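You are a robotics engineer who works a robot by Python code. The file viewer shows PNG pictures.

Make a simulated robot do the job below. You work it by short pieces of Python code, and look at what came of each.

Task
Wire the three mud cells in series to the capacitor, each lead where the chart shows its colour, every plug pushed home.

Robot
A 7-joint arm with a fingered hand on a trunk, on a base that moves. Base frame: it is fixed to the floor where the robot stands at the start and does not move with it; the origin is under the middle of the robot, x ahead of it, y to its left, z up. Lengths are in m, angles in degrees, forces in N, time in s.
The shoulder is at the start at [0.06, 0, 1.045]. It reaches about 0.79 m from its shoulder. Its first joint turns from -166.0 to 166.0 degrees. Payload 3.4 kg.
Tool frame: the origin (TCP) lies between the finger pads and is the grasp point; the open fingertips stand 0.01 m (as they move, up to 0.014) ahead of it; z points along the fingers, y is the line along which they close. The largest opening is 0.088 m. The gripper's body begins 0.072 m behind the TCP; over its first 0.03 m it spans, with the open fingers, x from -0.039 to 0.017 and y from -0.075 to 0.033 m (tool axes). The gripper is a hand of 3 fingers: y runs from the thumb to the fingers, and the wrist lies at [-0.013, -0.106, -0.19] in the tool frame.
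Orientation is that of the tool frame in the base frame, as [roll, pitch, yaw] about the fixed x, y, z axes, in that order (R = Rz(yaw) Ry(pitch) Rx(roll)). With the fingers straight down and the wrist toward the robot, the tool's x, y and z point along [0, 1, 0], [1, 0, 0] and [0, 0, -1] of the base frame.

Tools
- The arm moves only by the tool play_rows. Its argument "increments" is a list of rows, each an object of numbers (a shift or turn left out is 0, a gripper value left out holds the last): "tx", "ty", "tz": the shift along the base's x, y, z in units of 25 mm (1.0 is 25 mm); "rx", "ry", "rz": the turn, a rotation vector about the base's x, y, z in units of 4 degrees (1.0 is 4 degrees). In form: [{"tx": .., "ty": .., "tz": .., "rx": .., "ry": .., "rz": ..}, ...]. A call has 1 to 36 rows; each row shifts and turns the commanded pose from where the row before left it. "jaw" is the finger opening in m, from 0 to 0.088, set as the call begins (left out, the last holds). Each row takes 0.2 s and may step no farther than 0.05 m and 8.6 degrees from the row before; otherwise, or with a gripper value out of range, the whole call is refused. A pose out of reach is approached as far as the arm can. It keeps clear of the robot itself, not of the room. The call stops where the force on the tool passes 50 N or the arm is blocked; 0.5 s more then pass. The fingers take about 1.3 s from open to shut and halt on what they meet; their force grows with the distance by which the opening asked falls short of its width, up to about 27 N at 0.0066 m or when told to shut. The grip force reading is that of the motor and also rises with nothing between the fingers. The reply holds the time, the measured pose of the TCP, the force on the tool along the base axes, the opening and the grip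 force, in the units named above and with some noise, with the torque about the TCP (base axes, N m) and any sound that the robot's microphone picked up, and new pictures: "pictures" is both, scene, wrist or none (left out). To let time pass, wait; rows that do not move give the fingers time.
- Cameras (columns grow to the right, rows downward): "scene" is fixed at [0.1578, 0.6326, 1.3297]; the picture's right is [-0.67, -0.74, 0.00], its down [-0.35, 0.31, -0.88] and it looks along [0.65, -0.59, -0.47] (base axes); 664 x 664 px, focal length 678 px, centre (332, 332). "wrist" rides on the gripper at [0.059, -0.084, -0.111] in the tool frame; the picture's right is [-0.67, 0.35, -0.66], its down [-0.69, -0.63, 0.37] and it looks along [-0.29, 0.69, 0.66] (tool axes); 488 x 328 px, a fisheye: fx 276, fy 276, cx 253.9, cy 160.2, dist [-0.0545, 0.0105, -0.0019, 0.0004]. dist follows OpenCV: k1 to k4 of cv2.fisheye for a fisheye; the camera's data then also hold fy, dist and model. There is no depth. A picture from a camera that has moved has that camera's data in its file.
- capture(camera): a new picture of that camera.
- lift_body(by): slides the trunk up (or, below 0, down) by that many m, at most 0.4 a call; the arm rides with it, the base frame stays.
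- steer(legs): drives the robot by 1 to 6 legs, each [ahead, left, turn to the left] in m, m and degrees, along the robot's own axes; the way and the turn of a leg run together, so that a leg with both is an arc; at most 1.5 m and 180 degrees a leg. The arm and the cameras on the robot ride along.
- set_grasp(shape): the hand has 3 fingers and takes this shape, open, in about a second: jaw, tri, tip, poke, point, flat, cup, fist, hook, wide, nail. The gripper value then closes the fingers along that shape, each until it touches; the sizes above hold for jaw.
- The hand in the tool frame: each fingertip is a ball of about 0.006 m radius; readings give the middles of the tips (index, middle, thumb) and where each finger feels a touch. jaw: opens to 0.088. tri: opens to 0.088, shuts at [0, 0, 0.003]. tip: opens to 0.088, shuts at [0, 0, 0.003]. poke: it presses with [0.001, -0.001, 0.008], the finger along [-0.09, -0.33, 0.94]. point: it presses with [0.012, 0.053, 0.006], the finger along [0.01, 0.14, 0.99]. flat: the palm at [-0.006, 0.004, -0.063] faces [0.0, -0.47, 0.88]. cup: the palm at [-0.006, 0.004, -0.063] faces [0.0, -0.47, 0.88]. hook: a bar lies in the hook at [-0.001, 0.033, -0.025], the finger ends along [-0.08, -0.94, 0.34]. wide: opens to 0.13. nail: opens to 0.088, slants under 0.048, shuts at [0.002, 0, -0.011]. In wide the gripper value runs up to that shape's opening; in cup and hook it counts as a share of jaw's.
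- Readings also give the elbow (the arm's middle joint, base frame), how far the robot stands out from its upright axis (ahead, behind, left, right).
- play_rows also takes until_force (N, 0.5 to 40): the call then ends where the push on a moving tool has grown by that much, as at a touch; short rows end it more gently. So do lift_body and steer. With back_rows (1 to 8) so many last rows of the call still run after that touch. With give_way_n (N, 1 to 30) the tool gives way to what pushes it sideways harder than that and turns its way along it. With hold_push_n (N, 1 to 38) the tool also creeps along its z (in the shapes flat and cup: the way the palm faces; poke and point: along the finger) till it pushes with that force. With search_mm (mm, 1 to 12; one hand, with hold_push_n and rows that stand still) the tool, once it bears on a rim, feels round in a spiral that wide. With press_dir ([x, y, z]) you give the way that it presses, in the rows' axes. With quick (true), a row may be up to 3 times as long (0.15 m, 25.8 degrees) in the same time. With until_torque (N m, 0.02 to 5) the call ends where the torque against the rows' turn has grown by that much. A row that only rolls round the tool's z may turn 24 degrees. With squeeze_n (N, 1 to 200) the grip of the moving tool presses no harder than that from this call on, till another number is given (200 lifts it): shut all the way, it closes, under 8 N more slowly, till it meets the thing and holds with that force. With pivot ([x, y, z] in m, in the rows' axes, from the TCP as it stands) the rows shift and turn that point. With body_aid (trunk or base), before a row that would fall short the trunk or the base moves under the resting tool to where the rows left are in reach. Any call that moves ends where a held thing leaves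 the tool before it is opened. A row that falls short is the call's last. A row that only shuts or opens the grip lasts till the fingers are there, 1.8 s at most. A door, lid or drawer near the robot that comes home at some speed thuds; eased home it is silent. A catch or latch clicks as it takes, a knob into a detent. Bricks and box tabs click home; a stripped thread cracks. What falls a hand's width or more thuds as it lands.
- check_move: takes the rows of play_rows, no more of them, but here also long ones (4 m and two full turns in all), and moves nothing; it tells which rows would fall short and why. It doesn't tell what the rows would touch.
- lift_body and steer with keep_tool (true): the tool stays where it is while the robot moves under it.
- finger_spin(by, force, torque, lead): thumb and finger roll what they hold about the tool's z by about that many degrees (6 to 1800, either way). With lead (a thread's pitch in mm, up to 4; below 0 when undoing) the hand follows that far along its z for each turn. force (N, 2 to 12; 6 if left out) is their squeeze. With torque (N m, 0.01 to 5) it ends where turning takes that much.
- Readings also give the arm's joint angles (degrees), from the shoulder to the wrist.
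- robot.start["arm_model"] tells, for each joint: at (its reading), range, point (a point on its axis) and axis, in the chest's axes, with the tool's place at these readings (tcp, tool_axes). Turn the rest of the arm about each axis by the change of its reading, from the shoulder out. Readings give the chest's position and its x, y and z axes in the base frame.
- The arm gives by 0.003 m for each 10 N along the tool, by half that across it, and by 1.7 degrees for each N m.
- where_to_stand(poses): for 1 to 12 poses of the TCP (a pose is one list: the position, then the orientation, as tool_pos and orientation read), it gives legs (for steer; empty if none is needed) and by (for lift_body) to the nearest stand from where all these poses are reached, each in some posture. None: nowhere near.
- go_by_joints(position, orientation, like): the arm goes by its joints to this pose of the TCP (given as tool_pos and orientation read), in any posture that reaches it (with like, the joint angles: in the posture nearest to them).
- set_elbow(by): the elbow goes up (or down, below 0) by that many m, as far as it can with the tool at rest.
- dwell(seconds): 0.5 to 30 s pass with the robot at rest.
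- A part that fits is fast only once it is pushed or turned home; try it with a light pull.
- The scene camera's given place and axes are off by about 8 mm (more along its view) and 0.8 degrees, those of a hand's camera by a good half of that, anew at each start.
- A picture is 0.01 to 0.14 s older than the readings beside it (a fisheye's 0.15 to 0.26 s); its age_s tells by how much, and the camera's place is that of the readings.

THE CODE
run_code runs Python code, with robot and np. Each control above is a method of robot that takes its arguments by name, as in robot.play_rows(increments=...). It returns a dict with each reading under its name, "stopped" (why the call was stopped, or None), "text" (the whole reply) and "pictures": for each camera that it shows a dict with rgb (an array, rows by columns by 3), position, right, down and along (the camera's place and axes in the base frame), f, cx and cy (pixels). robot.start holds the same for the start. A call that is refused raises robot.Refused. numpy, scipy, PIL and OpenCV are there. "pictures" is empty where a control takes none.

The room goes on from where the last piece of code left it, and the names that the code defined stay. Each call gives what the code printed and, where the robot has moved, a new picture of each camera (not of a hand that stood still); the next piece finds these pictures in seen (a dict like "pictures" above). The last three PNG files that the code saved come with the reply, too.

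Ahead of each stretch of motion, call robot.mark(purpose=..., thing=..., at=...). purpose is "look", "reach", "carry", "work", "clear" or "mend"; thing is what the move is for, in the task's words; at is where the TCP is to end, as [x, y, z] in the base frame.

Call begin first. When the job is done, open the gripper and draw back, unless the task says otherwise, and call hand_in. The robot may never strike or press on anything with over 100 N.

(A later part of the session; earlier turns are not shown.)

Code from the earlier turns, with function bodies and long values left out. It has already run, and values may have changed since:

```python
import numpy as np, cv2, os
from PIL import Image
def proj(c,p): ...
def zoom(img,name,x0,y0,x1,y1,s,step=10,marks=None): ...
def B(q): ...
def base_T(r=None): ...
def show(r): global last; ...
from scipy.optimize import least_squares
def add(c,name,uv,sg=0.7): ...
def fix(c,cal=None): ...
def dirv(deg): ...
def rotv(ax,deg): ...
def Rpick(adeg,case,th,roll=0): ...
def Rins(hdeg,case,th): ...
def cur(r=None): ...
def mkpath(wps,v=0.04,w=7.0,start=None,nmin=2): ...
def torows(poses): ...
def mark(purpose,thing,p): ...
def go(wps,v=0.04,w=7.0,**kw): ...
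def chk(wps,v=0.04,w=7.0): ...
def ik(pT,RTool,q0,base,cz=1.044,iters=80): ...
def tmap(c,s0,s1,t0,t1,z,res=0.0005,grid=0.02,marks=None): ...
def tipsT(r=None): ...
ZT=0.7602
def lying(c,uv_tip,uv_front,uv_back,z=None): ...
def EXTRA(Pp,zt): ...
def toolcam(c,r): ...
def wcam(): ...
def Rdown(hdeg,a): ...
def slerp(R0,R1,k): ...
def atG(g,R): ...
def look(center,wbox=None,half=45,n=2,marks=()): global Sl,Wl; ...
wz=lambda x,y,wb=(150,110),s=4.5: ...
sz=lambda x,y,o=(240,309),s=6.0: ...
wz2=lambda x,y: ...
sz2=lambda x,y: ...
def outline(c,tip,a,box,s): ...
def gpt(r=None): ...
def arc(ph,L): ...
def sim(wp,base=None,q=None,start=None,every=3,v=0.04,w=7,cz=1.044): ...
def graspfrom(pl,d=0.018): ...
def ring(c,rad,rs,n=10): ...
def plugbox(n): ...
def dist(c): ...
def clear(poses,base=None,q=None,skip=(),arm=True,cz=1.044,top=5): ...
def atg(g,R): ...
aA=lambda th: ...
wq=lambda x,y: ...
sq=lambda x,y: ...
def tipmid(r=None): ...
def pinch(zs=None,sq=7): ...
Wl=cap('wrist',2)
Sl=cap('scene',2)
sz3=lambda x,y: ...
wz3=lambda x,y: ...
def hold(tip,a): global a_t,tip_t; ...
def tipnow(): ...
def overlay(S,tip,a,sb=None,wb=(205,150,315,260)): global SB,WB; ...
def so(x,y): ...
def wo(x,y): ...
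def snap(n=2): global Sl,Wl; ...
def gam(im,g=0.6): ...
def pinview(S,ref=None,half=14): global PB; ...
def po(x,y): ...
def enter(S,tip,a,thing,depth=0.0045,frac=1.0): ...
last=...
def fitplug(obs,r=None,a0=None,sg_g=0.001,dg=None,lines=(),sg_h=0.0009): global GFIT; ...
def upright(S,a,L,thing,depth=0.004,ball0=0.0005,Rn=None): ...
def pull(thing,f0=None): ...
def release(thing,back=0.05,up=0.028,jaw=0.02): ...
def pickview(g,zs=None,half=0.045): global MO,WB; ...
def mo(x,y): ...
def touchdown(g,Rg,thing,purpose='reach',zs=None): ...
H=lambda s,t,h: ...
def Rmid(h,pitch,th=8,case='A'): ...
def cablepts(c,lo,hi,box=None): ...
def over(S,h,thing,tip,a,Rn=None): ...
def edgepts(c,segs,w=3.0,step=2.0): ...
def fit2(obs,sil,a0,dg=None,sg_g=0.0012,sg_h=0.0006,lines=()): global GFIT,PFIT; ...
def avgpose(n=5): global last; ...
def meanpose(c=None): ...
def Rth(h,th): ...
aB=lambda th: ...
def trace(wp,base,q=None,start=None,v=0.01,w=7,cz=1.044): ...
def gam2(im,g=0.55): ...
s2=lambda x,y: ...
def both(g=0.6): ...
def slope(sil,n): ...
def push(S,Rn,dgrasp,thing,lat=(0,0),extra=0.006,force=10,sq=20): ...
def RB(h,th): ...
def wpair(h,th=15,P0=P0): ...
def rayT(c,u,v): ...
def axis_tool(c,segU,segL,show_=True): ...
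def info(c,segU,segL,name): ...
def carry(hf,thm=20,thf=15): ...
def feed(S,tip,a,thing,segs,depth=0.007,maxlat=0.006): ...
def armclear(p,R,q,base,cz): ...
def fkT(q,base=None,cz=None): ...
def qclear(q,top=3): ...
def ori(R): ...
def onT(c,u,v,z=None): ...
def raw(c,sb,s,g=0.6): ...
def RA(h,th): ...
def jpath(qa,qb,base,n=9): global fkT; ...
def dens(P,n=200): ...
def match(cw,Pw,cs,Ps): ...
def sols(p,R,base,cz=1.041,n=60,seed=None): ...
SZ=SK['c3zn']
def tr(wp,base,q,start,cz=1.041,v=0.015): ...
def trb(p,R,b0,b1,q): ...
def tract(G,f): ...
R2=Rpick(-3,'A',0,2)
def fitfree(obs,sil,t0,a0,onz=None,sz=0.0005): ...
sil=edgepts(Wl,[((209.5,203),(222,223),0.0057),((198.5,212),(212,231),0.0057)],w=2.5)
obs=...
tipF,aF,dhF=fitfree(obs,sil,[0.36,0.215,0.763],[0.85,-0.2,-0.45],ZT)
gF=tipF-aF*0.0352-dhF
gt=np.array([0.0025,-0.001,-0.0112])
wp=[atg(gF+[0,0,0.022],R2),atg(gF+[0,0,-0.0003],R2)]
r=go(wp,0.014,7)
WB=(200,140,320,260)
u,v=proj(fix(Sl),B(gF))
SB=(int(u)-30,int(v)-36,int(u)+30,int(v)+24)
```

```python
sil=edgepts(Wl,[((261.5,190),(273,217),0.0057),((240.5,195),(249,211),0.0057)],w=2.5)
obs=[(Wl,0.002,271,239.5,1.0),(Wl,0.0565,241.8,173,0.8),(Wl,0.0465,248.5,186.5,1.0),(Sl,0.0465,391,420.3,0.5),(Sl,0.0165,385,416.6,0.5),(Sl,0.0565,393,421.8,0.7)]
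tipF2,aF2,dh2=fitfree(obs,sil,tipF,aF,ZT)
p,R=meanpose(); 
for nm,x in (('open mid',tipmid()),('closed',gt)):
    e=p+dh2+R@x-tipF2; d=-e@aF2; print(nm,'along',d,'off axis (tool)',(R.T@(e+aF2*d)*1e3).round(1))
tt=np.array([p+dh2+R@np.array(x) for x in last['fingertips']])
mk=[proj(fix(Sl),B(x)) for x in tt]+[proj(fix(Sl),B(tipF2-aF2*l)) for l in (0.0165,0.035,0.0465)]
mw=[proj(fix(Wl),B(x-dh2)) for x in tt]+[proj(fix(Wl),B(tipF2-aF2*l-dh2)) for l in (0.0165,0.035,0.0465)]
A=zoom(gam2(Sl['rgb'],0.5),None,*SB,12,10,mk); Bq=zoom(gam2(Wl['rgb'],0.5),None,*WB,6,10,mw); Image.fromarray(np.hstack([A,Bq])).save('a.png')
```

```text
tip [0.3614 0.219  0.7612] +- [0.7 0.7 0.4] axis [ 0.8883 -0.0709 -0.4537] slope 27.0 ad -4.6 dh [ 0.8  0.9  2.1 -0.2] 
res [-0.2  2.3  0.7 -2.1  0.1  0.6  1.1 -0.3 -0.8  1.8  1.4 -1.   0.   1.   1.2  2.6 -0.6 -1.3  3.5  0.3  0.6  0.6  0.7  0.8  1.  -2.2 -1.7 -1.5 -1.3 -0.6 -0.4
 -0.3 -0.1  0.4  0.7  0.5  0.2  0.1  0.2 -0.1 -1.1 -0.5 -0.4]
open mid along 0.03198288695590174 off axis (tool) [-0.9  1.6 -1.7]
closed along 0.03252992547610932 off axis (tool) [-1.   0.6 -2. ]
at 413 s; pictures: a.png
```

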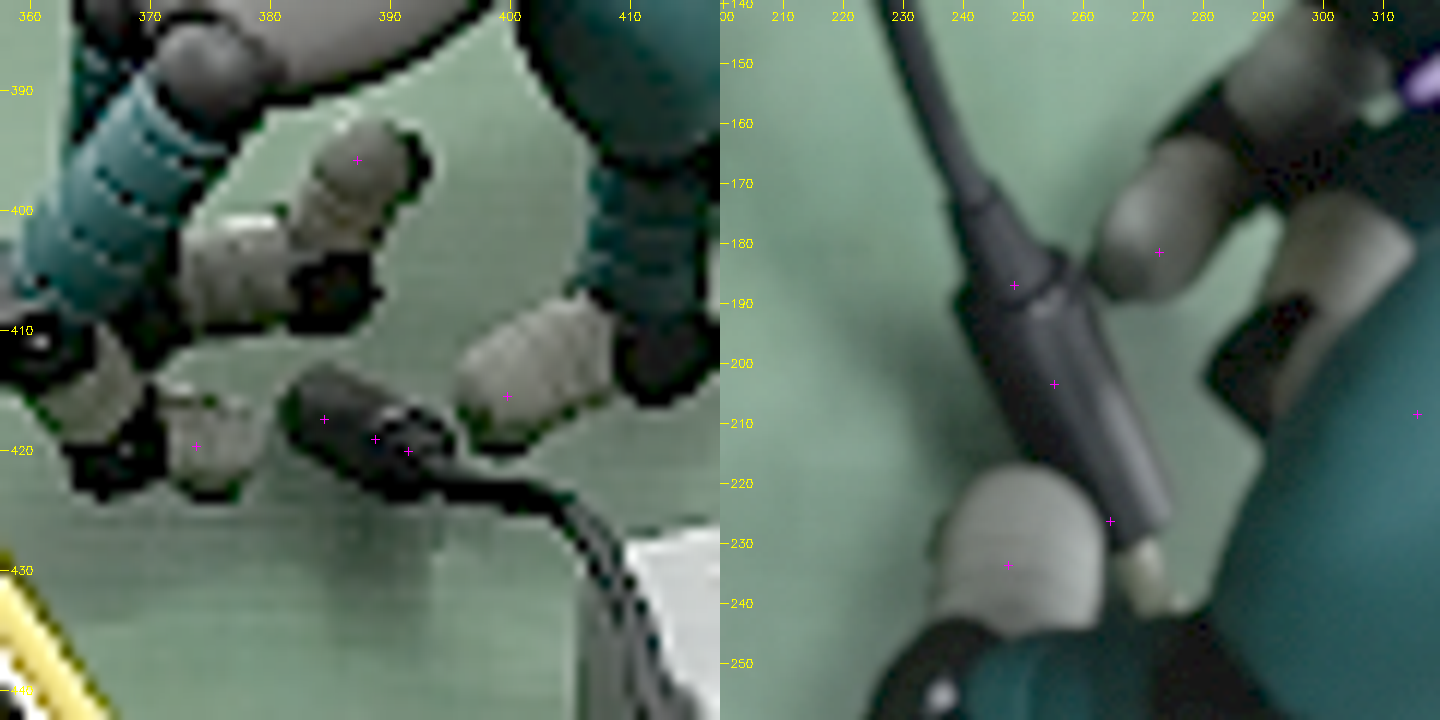

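```python
p,R=cur(); d=R@np.array([0.0037,-0.0005,0.0011])
mark('reach','black lead, second plug',p+d)
r=robot.play_rows(increments=torows([(p,R),(p+d*0.7,R),(p+d,R)])); show(r)
r=robot.play_rows(increments=[{}]*6,jaw=0.0,squeeze_n=9); show(r); print(r['fingertips'],r.get('touch'))
snap(2); both(0.5)
```

```text
t 413.4 stopped None | TCP(table) [0.3309 0.2221 0.7647] ori [178.1, -0.1, 154.7] F [ 0.758   0.5248 -0.1   ] w 0.0242 grip 0.0
   q [-23.4, 73.1, -49.8, 73.9, -81.3, -31.3, 118.1] base [ 0.273 -0.438 90.369] chest z 1.0411
t 415.5 stopped None | TCP(table) [0.3309 0.222  0.7646] ori [178.1, -0.1, 154.7] F [-0.2024 -0.2984 -0.4   ] w 0.0068 grip 9.3
   q [-23.4, 73.2, -49.8, 73.9, -81.3, -31.3, 118.1] base [ 0.273 -0.438 90.369] chest z 1.0411
[[0.0028, 0.0081, -0.0107], [-0.0069, -0.0034, -0.0471], [0.002, -0.0121, -0.0115]] [[0.0035, 0.0049, -0.0107], None, [0.0019, -0.0074, -0.012]]
at 416 s; pictures: scene, wrist, a.png
```

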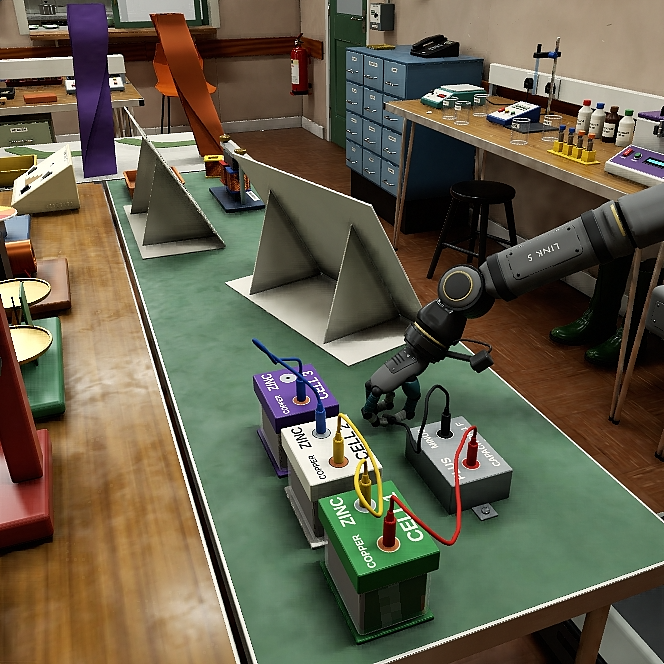

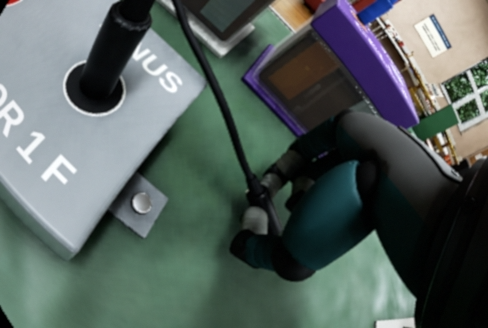

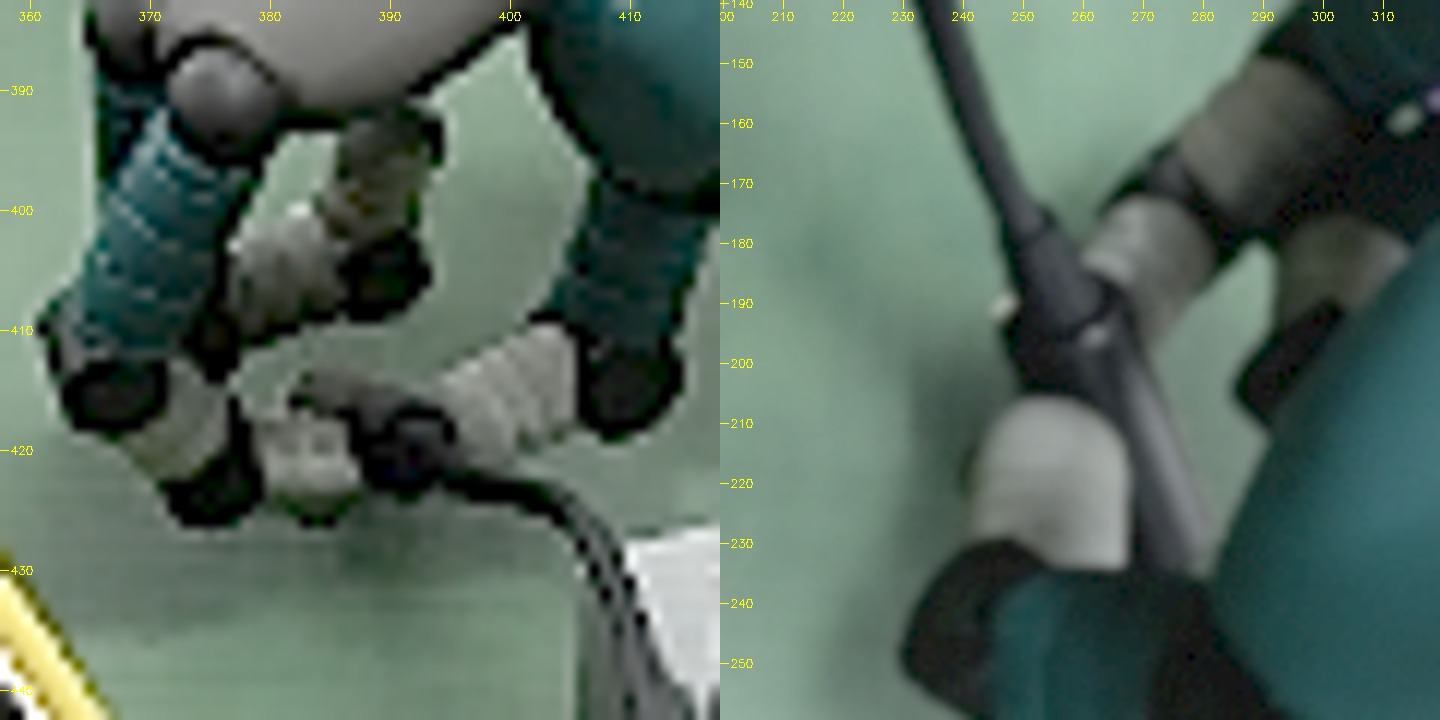

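```python
gt=tipmid(); p,R=cur(); g0=p+R@gt; bn=base_T()
for h in (118,130):
    Rh=RA(h,20)
    wp=[atg(g0+[0.002,0,0.025],R),atg([0.345,0.24,0.875],slerp(R,Rh,0.4)),atg([0.36,0.305,0.925],slerp(R,Rh,0.85)),atg(SZ+[0,-0.002,0.054],Rh)]
    print(h,tr(wp+[atg(SZ+[0,0,0.018],RA(h,34))],bn,last['joint angles'],(p,R)))
    P_=mkpath(wp+[atg(SZ+[0,0,0.018],RA(h,34))],0.02,7); print(len(P_)); clear(P_,cz=1.041,top=8)
    print('tip clear',min(min(dist(pp+RR@(gt+np.array(aA(26))*0.036))[k] for k in ('c3','cap','p_c3cu')) for pp,RR in mkpath(wp,0.01,7)))
    print(robot.check_move(increments=torows(P_))['text'])
```

```text
118 (array([  0.3771,  76.1354, -19.6198,  43.2426, -36.5936,  -0.7089, 125.6267]), np.float64(0.00013888279504833972), np.float64(41.242633507978965), np.float64(9.275900833259705), np.float64(300.170994756802))
20
clear: [(('fing', 'c3'), 8, 19), (('thumb', 'c3'), 8, 19), (('thumb', 'bloop'), 9, 17), (('thumb', 'p_c3cu'), 17, 19), (('palm', 'c3'), 24, 19), (('cam', 'kloop'), 32, 0), (('cam', 'p_minus'), 42, 0), (('thumb', 'cap'), 45, 0)] ik err 0.0001 q [  0.  76. -20.  43. -37.  -1. 126.]
tip clear 0.017032756938664795
every row is in reach
fingertips at the last pose, as now bent (base frame): [[0.779, 0.149, 0.873], [0.772, 0.113, 0.884], [0.759, 0.146, 0.872]]
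130 (array([  8.9084,  78.2534,  -9.3341,  37.2727, -89.9079, -11.3253, 162.4532]), np.float64(0.00013552958414300397), np.float64(9.546785722540847), np.float64(17.581797492854776), np.float64(339.36017736137114))
20
clear: [(('fing', 'c3'), 8, 19), (('thumb', 'c3'), 8, 19), (('thumb', 'bloop'), 17, 17), (('thumb', 'p_c3cu'), 24, 19), (('palm', 'c3'), 26, 19), (('cam', 'kloop'), 32, 0), (('cam', 'p_minus'), 42, 0), (('thumb', 'cap'), 45, 0)] ik err 0.0001 q [  9.  78.  -9.  37. -90. -11. 162.]
tip clear 0.017032756938664795
every row is in reach
fingertips at the last pose, as now bent (base frame): [[0.778, 0.151, 0.873], [0.779, 0.114, 0.884], [0.76, 0.144, 0.872]]
at 416 s; pictures: scene, wrist
```

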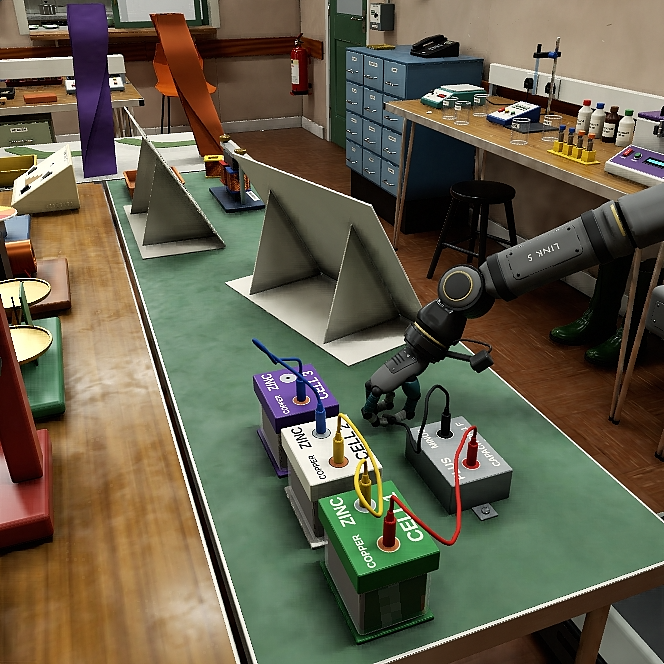

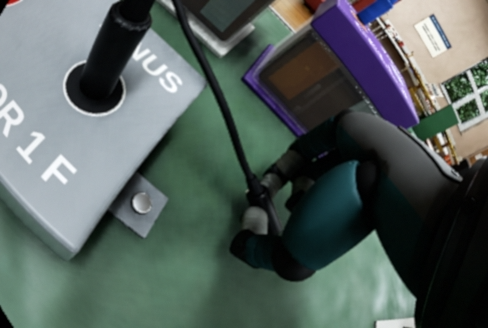

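```python
for h in (105,115,122,128):
    Rh=RA(h,18)
    wp=[atg(g0+[0.002,0,0.025],R),atg([0.345,0.24,0.875],slerp(R,Rh,0.4)),atg([0.36,0.305,0.925],slerp(R,Rh,0.85)),atg(SZ+[0,-0.002,0.054],Rh)]
    q1=tr(wp,bn,last['joint angles'],(p,R))[0]
    for th in (24,30):
        e=atg(SZ+[0,0,0.016],RA(h,th)); q2=tr([e],bn,q1,wp[-1],v=0.005)[0]; print(h,th,q1.round(0),q2.round(0),end=' '); clear([e],q=q2,cz=1.041,top=4)
```

```text
105 24 [-22.  88. -66.  52.  28.  -5. 123.] [-18.  92. -66.  45.  27.   1. 122.] clear: [(('fing', 'c3'), 3, 0), (('thumb', 'c3'), 6, 0), (('palm', 'c3'), 11, 0), (('thumb', 'p_c3cu'), 12, 0)] ik err 0.0 q [-18.  92. -66.  45.  27.   1. 122.]
105 30 [-22.  88. -66.  52.  28.  -5. 123.] [-16.  88. -58.  42.  19.   7. 117.] clear: [(('fing', 'c3'), 5, 0), (('thumb', 'c3'), 6, 0), (('thumb', 'p_c3cu'), 12, 0), (('palm', 'c3'), 16, 0)] ik err 0.0 q [-16.  88. -58.  42.  19.   7. 117.]
115 24 [-12.  79. -44.  54.   2. -17. 122.] [-10.  83. -43.  47.  -1. -12. 121.] clear: [(('fing', 'c3'), 3, 0), (('thumb', 'c3'), 6, 0), (('palm', 'c3'), 13, 0), (('thumb', 'p_c3cu'), 16, 0)] ik err 0.0 q [-10.  83. -43.  47.  -1. -12. 121.]
115 30 [-12.  79. -44.  54.   2. -17. 122.] [ -6.  79. -35.  45. -13.  -5. 120.] clear: [(('fing', 'c3'), 5, 0), (('thumb', 'c3'), 6, 0), (('thumb', 'p_c3cu'), 16, 0), (('palm', 'c3'), 18, 0)] ik err 0.0001 q [ -6.  79. -35.  45. -13.  -5. 120.]
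122 24 [ -5.  76. -35.  52. -15. -23. 126.] [ -3.  81. -33.  46. -21. -17. 127.] clear: [(('fing', 'c3'), 3, 0), (('thumb', 'c3'), 6, 0), (('palm', 'c3'), 16, 0), (('thumb', 'p_c3cu'), 19, 0)] ik err 0.0 q [ -3.  81. -33.  46. -21. -17. 127.]
122 30 [ -5.  76. -35.  52. -15. -23. 126.] [  0.  78. -24.  44. -37. -10. 130.] clear: [(('fing', 'c3'), 5, 0), (('thumb', 'c3'), 6, 0), (('thumb', 'p_c3cu'), 19, 0), (('palm', 'c3'), 20, 0)] ik err 0.0001 q [  0.  78. -24.  44. -37. -10. 130.]
128 24 [  0.  77. -29.  48. -30. -26. 132.] [  2.  81. -27.  42. -37. -21. 135.] clear: [(('fing', 'c3'), 3, 0), (('thumb', 'c3'), 6, 0), (('palm', 'c3'), 18, 0), (('thumb', 'p_c3cu'), 23, 0)] ik err 0.0 q [  2.  81. -27.  42. -37. -21. 135.]
128 30 [  0.  77. -29.  48. -30. -26. 132.] [  5.  79. -19.  40. -58. -14. 143.] clear: [(('fing', 'c3'), 5, 0), (('thumb', 'c3'), 6, 0), (('palm', 'c3'), 22, 0), (('thumb', 'p_c3cu'), 23, 0)] ik err 0.0001 q [  5.  79. -19.  40. -58. -14. 143.]
at 416 s; pictures: none, as the robot has not moved
```

```python
HZ=124; Rh=RA(HZ,18)
wp=[atg(g0+[0.002,0,0.025],R),atg([0.345,0.24,0.875],slerp(R,Rh,0.4)),atg([0.36,0.305,0.925],slerp(R,Rh,0.85)),atg(SZ+[0,-0.001,0.052],Rh)]
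mark('carry','black plug to cell 3 zinc',wp[-1][0])
r=go(wp,0.02,7); print(r['fingertips'],r.get('touch'))
snap(3); u,v=proj(fix(Sl),B(SZ)); SB=(int(u)-30,int(v)-52,int(u)+30,int(v)+8); WB=(210,150,330,270); both(0.5); pinview(SZ)
```

```text
t 419.4 stopped None | TCP(table) [0.3616 0.3638 0.9   ] ori [179.0, -71.6, 102.9] F [-0.0755  0.1852  0.1   ] w 0.0067 grip 9.3
   q [-4.7, 76.4, -33.5, 51.1, -18.6, -23.7, 127.2] base [ 0.273 -0.438 90.369] chest z 1.0412
   rows 17 err mm [ 0.2 -0.3  1.1] deg 0.52
[[0.0028, 0.0081, -0.0107], [-0.0075, -0.0019, -0.0485], [0.002, -0.0121, -0.0115]] [[0.0029, 0.005, -0.0114], None, [0.0024, -0.0068, -0.0118]]
pin box (273, 355, 301, 385) 24 socket px 287.29999692025723 377.2503360002388
at 419 s; pictures: scene, wrist, a.png, b.png
```

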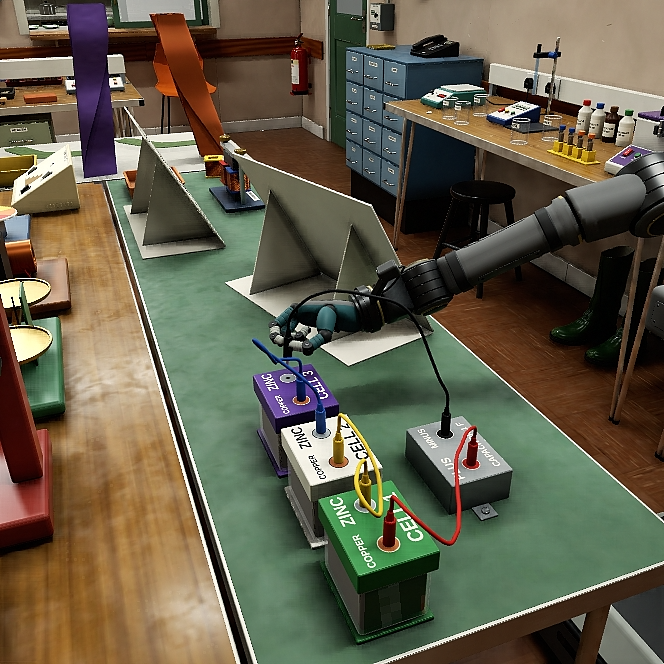

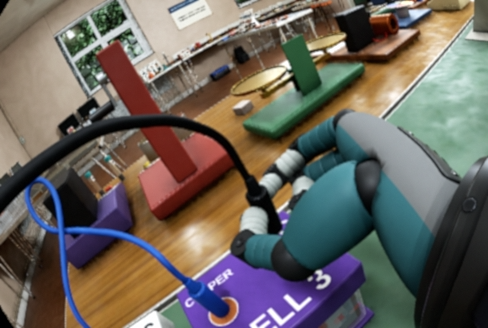

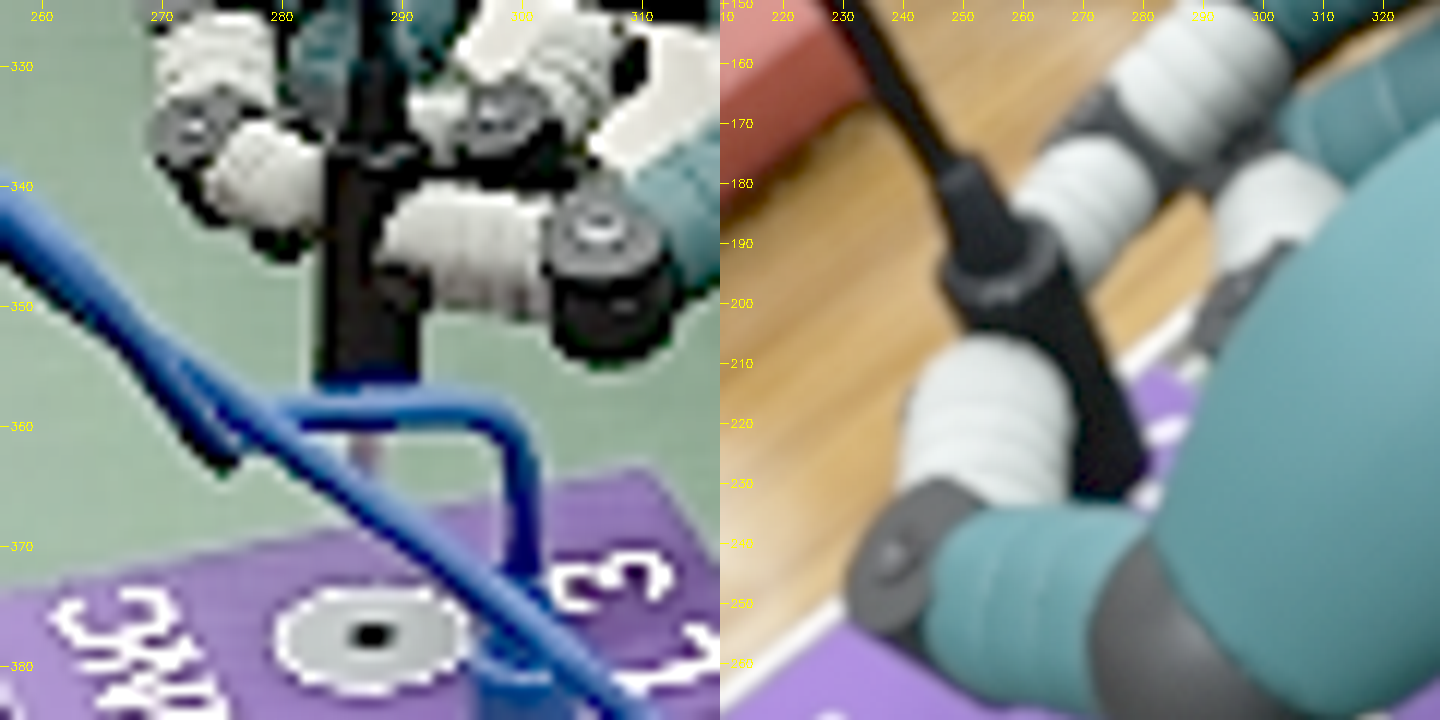

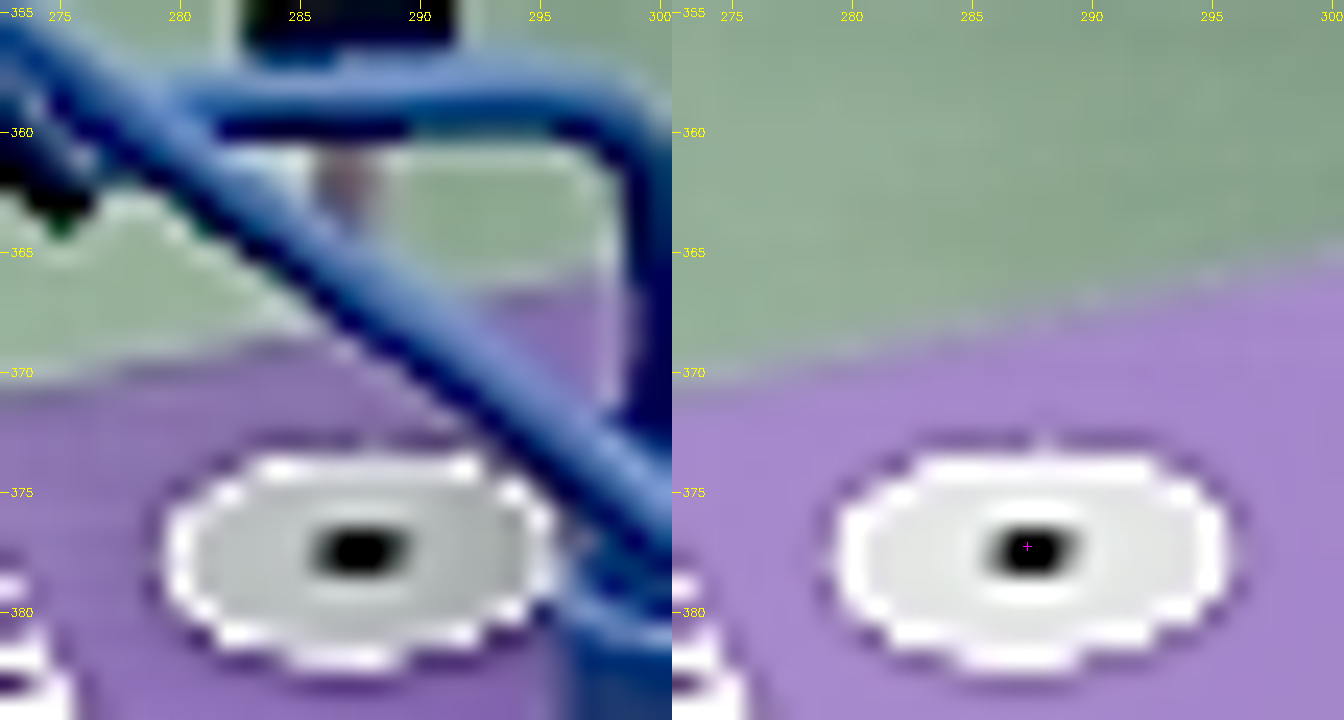

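```python
p,R=cur()
segs=[((268,197.5),(279,222),0.0057),((246.5,198),(249.5,204),0.0057)]
sil=edgepts(Wl,segs,w=2.5)+edgepts(Sl,[((283.1,347),(282.7,354),0.0057),((291.7,352.5),(291.6,355),0.0057)],w=1.5)
obs=[(Sl,0.0465,287.6,335.8,0.6),(Wl,0.0565,249.3,178,0.8),(Wl,0.0465,256,192.3,1.0),(Sl,0.007,287.0,362.5,1.5)]
tip,a=fit2(obs,sil,np.array([0,0,-1.]),dg=0.0355)
at=R.T@a; print('theta',np.degrees(np.arctan2(at[2],-at[0])),'side',np.degrees(np.arcsin(at[1])),'tip-S',(tip-SZ)*1e3, proj(fix(Sl),B(tip-a*0.002)))
```

```text
tip [0.3647 0.3563 0.8696] +- [0.7 0.7 0.6] axis [-0.0544  0.0951 -0.994 ] tilt 6.3 tool axis [-0.9087  0.0021  0.4174] grasp 0.0362 dh [-0.   0.1 -0.1 -0.1] 
res [ 0.2 -0.4 -0.7 -0.3 -0.3  0.3 -0.3  0.5 -1.   0.9  0.1  0.  -0.   0.1 -0.1 -0.3  0.9 -0.5 -0.1 -0.   0.1  0.   0.1 -0.1 -0.1  0.1  0.2  0.1 -0.1 -0.1  0.2
  0.2  0.  -0.  -0.1  0.3  0.2  0.1 -0.1  0.1  0.4]
theta 24.66611729902356 side 0.16306408164898706 tip-S [-0.9382  1.0363 14.798 ] [286.4038 366.7461]
at 419 s; pictures: none, as the robot has not moved
```

```python
p,R=cur(); pf,Rf=PFIT
Rn=RA(HZ,24); tt=R.T@(tip-pf); an=Rn@(R.T@a)
pn=SZ+[0,0,0.0022]-an*0.005+an*0.002-Rn@tt
print(an,(pn-pf)*1e3)
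mark('carry','black plug to cell 3 zinc',pn)
r=go([(p+(pn-pf),Rn)],0.006,3); print(r['fingertips'],r.get('touch'))
snap(3); both(0.5); pinview(SZ)
```

```text
[-0.0041  0.0112 -0.9999] [ -0.5369   1.4628 -10.4718]
t 420.5 stopped None | TCP(table) [0.3614 0.3639 0.8908] ori [179.9, -66.2, 101.9] F [ 0.3533 -0.072  -0.6   ] w 0.0067 grip 9.0
   q [-3.1, 76.0, -30.2, 48.5, -29.2, -17.6, 131.3] base [ 0.273 -0.438 90.369] chest z 1.0412
   rows 3 err mm [-0.4  1.3 -1.3] deg 0.21
[[0.0028, 0.0081, -0.0107], [-0.0075, -0.0019, -0.0485], [0.002, -0.0121, -0.0115]] [[0.0031, 0.0045, -0.0111], None, [0.0022, -0.007, -0.0116]]
pin box (273, 355, 301, 385) 24 socket px 287.29999692025723 377.2503360002388
at 420 s; pictures: scene, wrist, a.png, b.png
```

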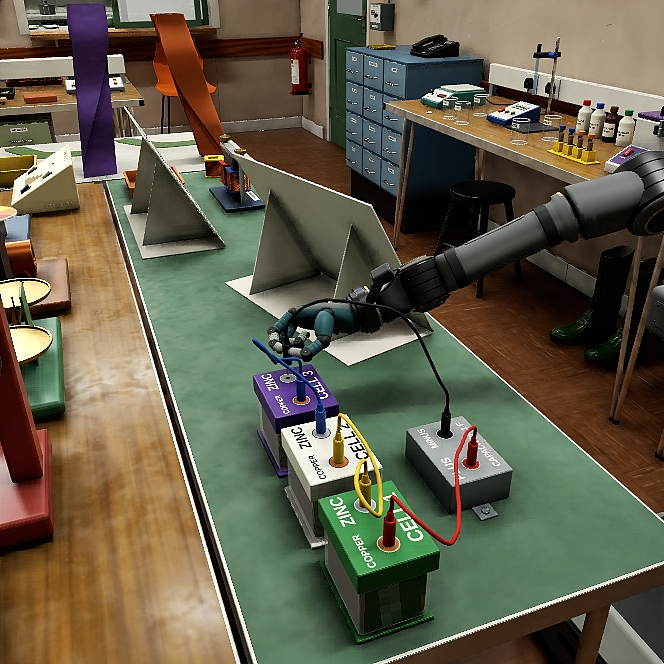

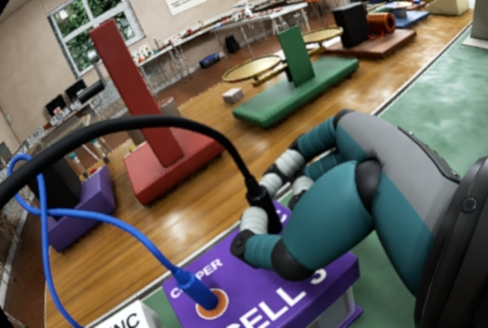

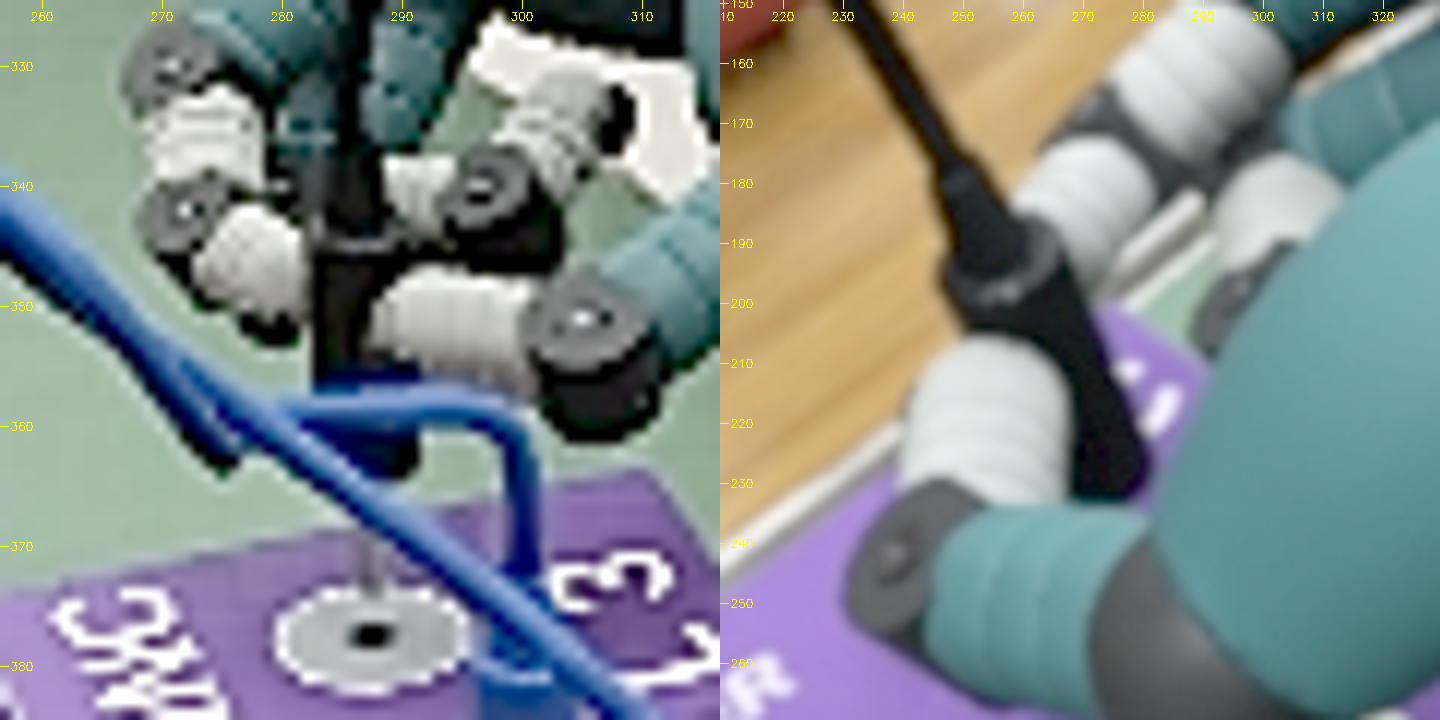

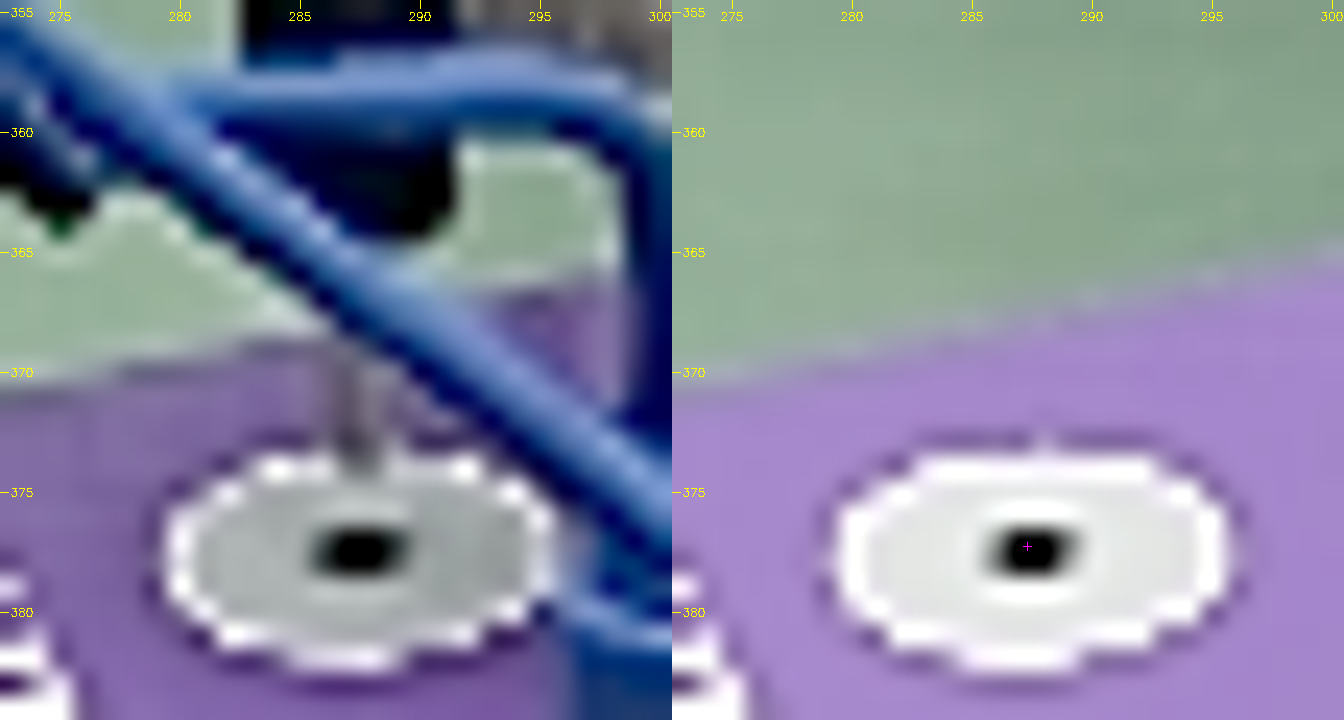

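```python
p,R=cur()
sil=edgepts(Wl,segs,w=2.5)+edgepts(Sl,[((282.5,349),(282.6,355),0.0057),((291.5,360.7),(291.5,362),0.0057)],w=1.5)
obs=[(Sl,0.002,287.4,372.7,0.4),(Sl,0.0465,286.6,343.2,0.6),(Wl,0.0565,249.3,178,0.8),(Wl,0.0465,256,192.3,1.0)]
tip,a=fit2(obs,sil,np.array([0,0,-1.]),dg=0.036)
print('tip-S',(tip-SZ)*1e3)
r=feed(SZ,tip,a,'black plug into cell 3 zinc',segs,depth=0.007)
print(r['fingertips'],r.get('touch'))
```

```text
tip [0.3658 0.3547 0.8597] +- [0.6 0.5 0.5] axis [-0.0053  0.0048 -1.    ] tilt 0.4 tool axis [-0.9115 -0.0027  0.4112] grasp 0.0364 dh [-0.2 -0.2 -0.2 -0.1] 
res [ 0.1 -0.1 -0.5 -0.4 -0.6 -0.  -0.2  0.6 -1.   1.   0.  -0.  -0.3 -0.3 -0.4 -0.4  0.5 -0.4 -0.1 -0.   0.1  0.1  0.2 -0.1 -0.7 -0.1  0.1  0.2  0.2  0.3  0.2
  0.1  0.1 -0.1 -0.1  1.  -0.5  0.  -0.3  0.2  0.2]
tip-S [ 0.171 -0.517  4.862]
edge slope 66.22724922351196 66.37383524741942
t 422.3 stopped None | TCP(table) [0.361  0.3666 0.8798] ori [179.9, -66.2, 101.9] F [-1.2485  0.6791  2.3   ] w 0.0067 grip 8.8
   q [-2.8, 78.0, -30.4, 46.7, -27.4, -17.5, 130.2] base [ 0.273 -0.438 90.369] chest z 1.0412
[-1.9631  2.3431 31.6028]
[[0.0029, 0.0065, -0.0103], [-0.0075, -0.0019, -0.0485], [0.002, -0.0121, -0.0115]] [[0.0034, 0.0037, -0.0114], None, [0.0022, -0.0077, -0.0121]]
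at 422 s; pictures: scene, wrist, a.png
```

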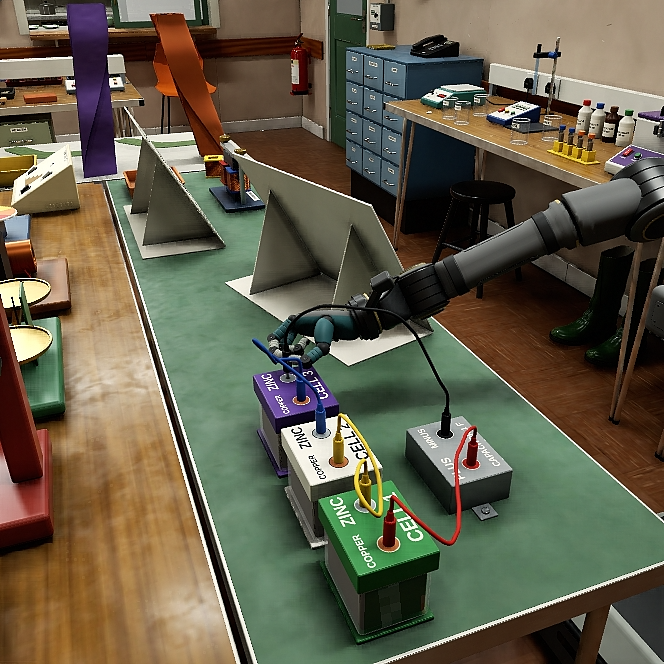

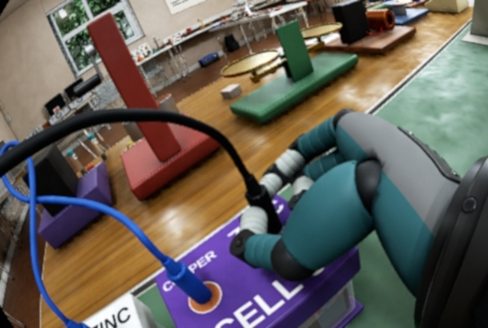

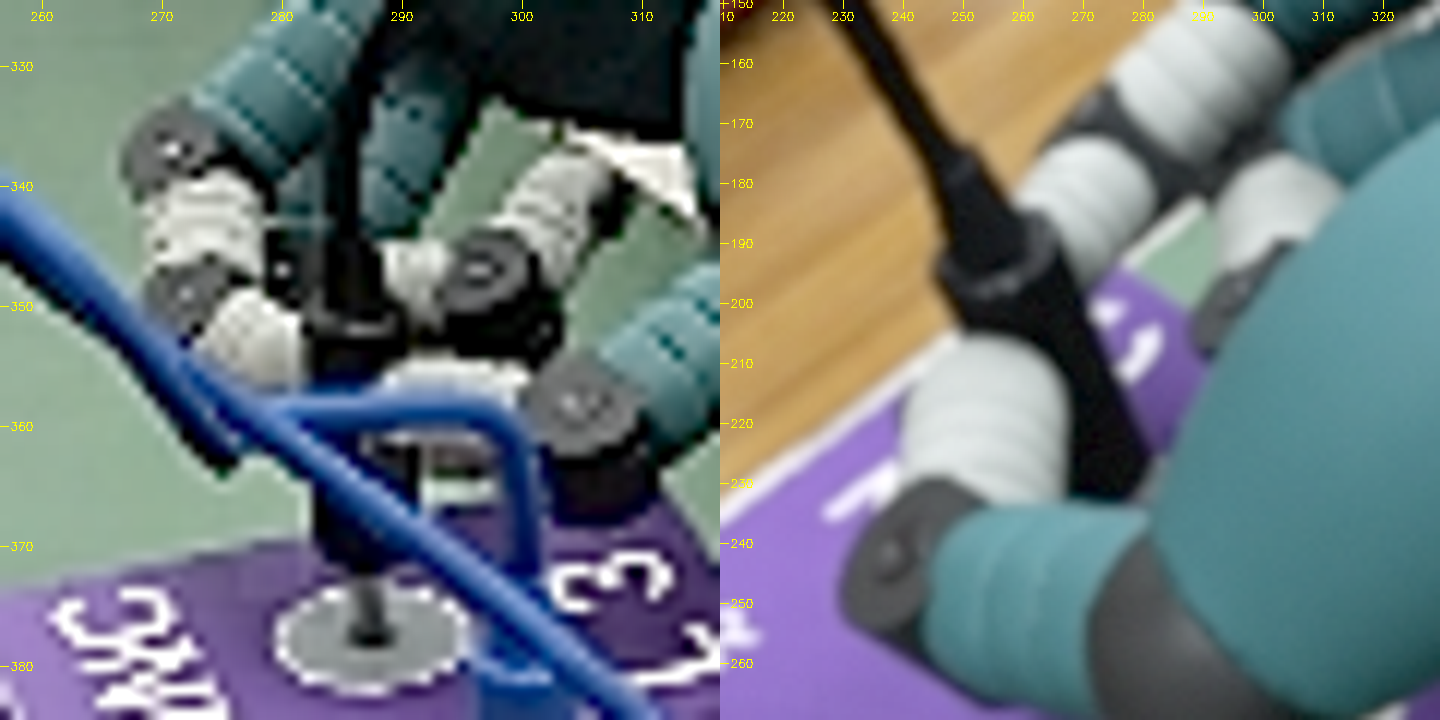

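```python
r=push(SZ,RA(HZ,29),0.0199,'black plug into cell 3 zinc',lat=(0.0,-0.0006),extra=0.008,force=13,sq=17)
snap(2); both(0.5); print([np.round(proj(fix(Sl),B(SZ+[0,0,h])),1) for h in (0.030,0.033,0.036)])
```

```text
t 424.7 stopped None | TCP(table) [0.3616 0.3647 0.8659] ori [179.7, -61.1, 102.3] F [ 0.4354  4.4967 14.6   ] w 0.006 grip 16.7
   q [-2.0, 79.4, -29.4, 43.3, -40.6, -13.0, 139.2] base [ 0.273 -0.438 90.369] chest z 1.0429
  g-S [-0.8  1.1 18.6] [[0.0029, 0.0065, -0.0103], [-0.0075, -0.0019, -0.0485], [0.0019, -0.0104, -0.0122]] [[0.0018, 0.0036, -0.0096], None, [0.0028, -0.0067, -0.012]] ['heard: snap']
[array([286.5, 357.6]), array([286.4, 355.6]), array([286.3, 353.6])]
at 425 s; pictures: scene, wrist, a.png
```

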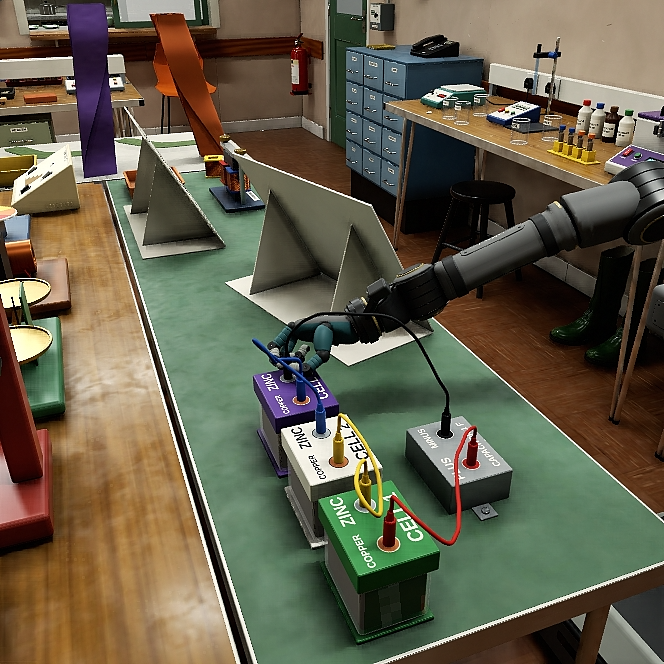

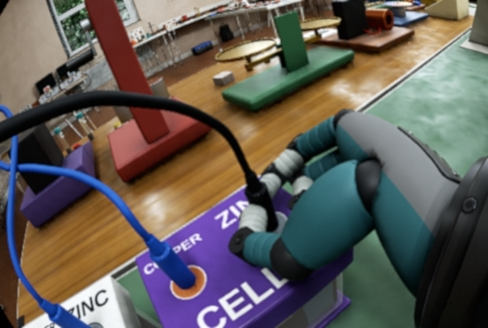

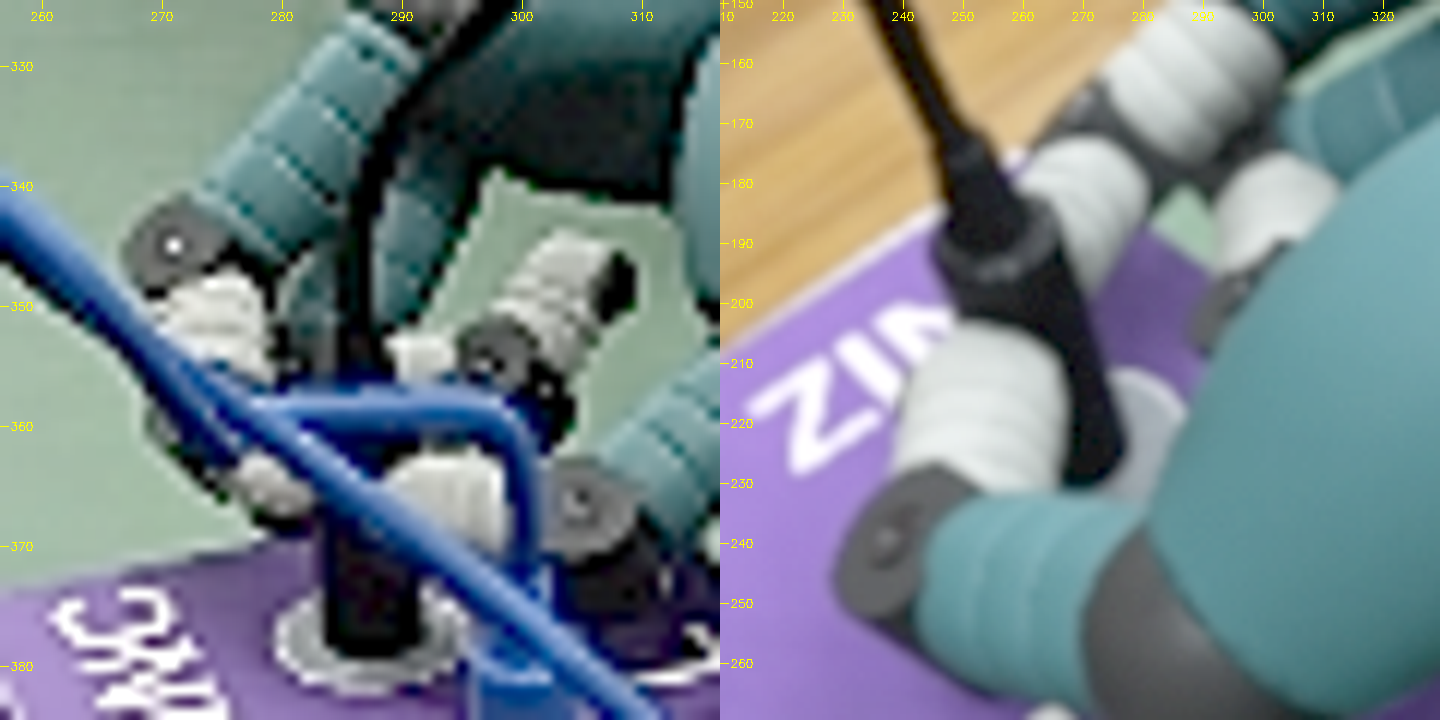

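```python
r=pull('black plug in cell 3 zinc',12.0); plugbox('c3zn')
snap(2); both(0.5)
sc=fix(Sl); wc=fix(Wl)
wp_=[(240,160),(225,135),(200,115),(160,103),(120,98),(80,100),(40,112),(8,128)]
Image.fromarray(np.hstack([zoom(gam2(Sl['rgb'],0.6),None,260,270,470,450,4,20),zoom(gam2(Wl['rgb'],0.6),None,0,40,300,280,3,20)])).save('c.png')
```

```text
t 426.0 stopped None | TCP(table) [0.3602 0.3643 0.8673] ori [179.9, -60.8, 102.0] F [-1.2966  2.3872  2.4   ] w 0.0053 grip 17.4
   q [-2.0, 78.4, -28.7, 44.4, -41.5, -12.9, 139.2] base [ 0.273 -0.438 90.369] chest z 1.0419
  pull mean F [-1.937   2.3422  2.48  ] []
at 426 s; pictures: scene, wrist, a.png, c.png
```

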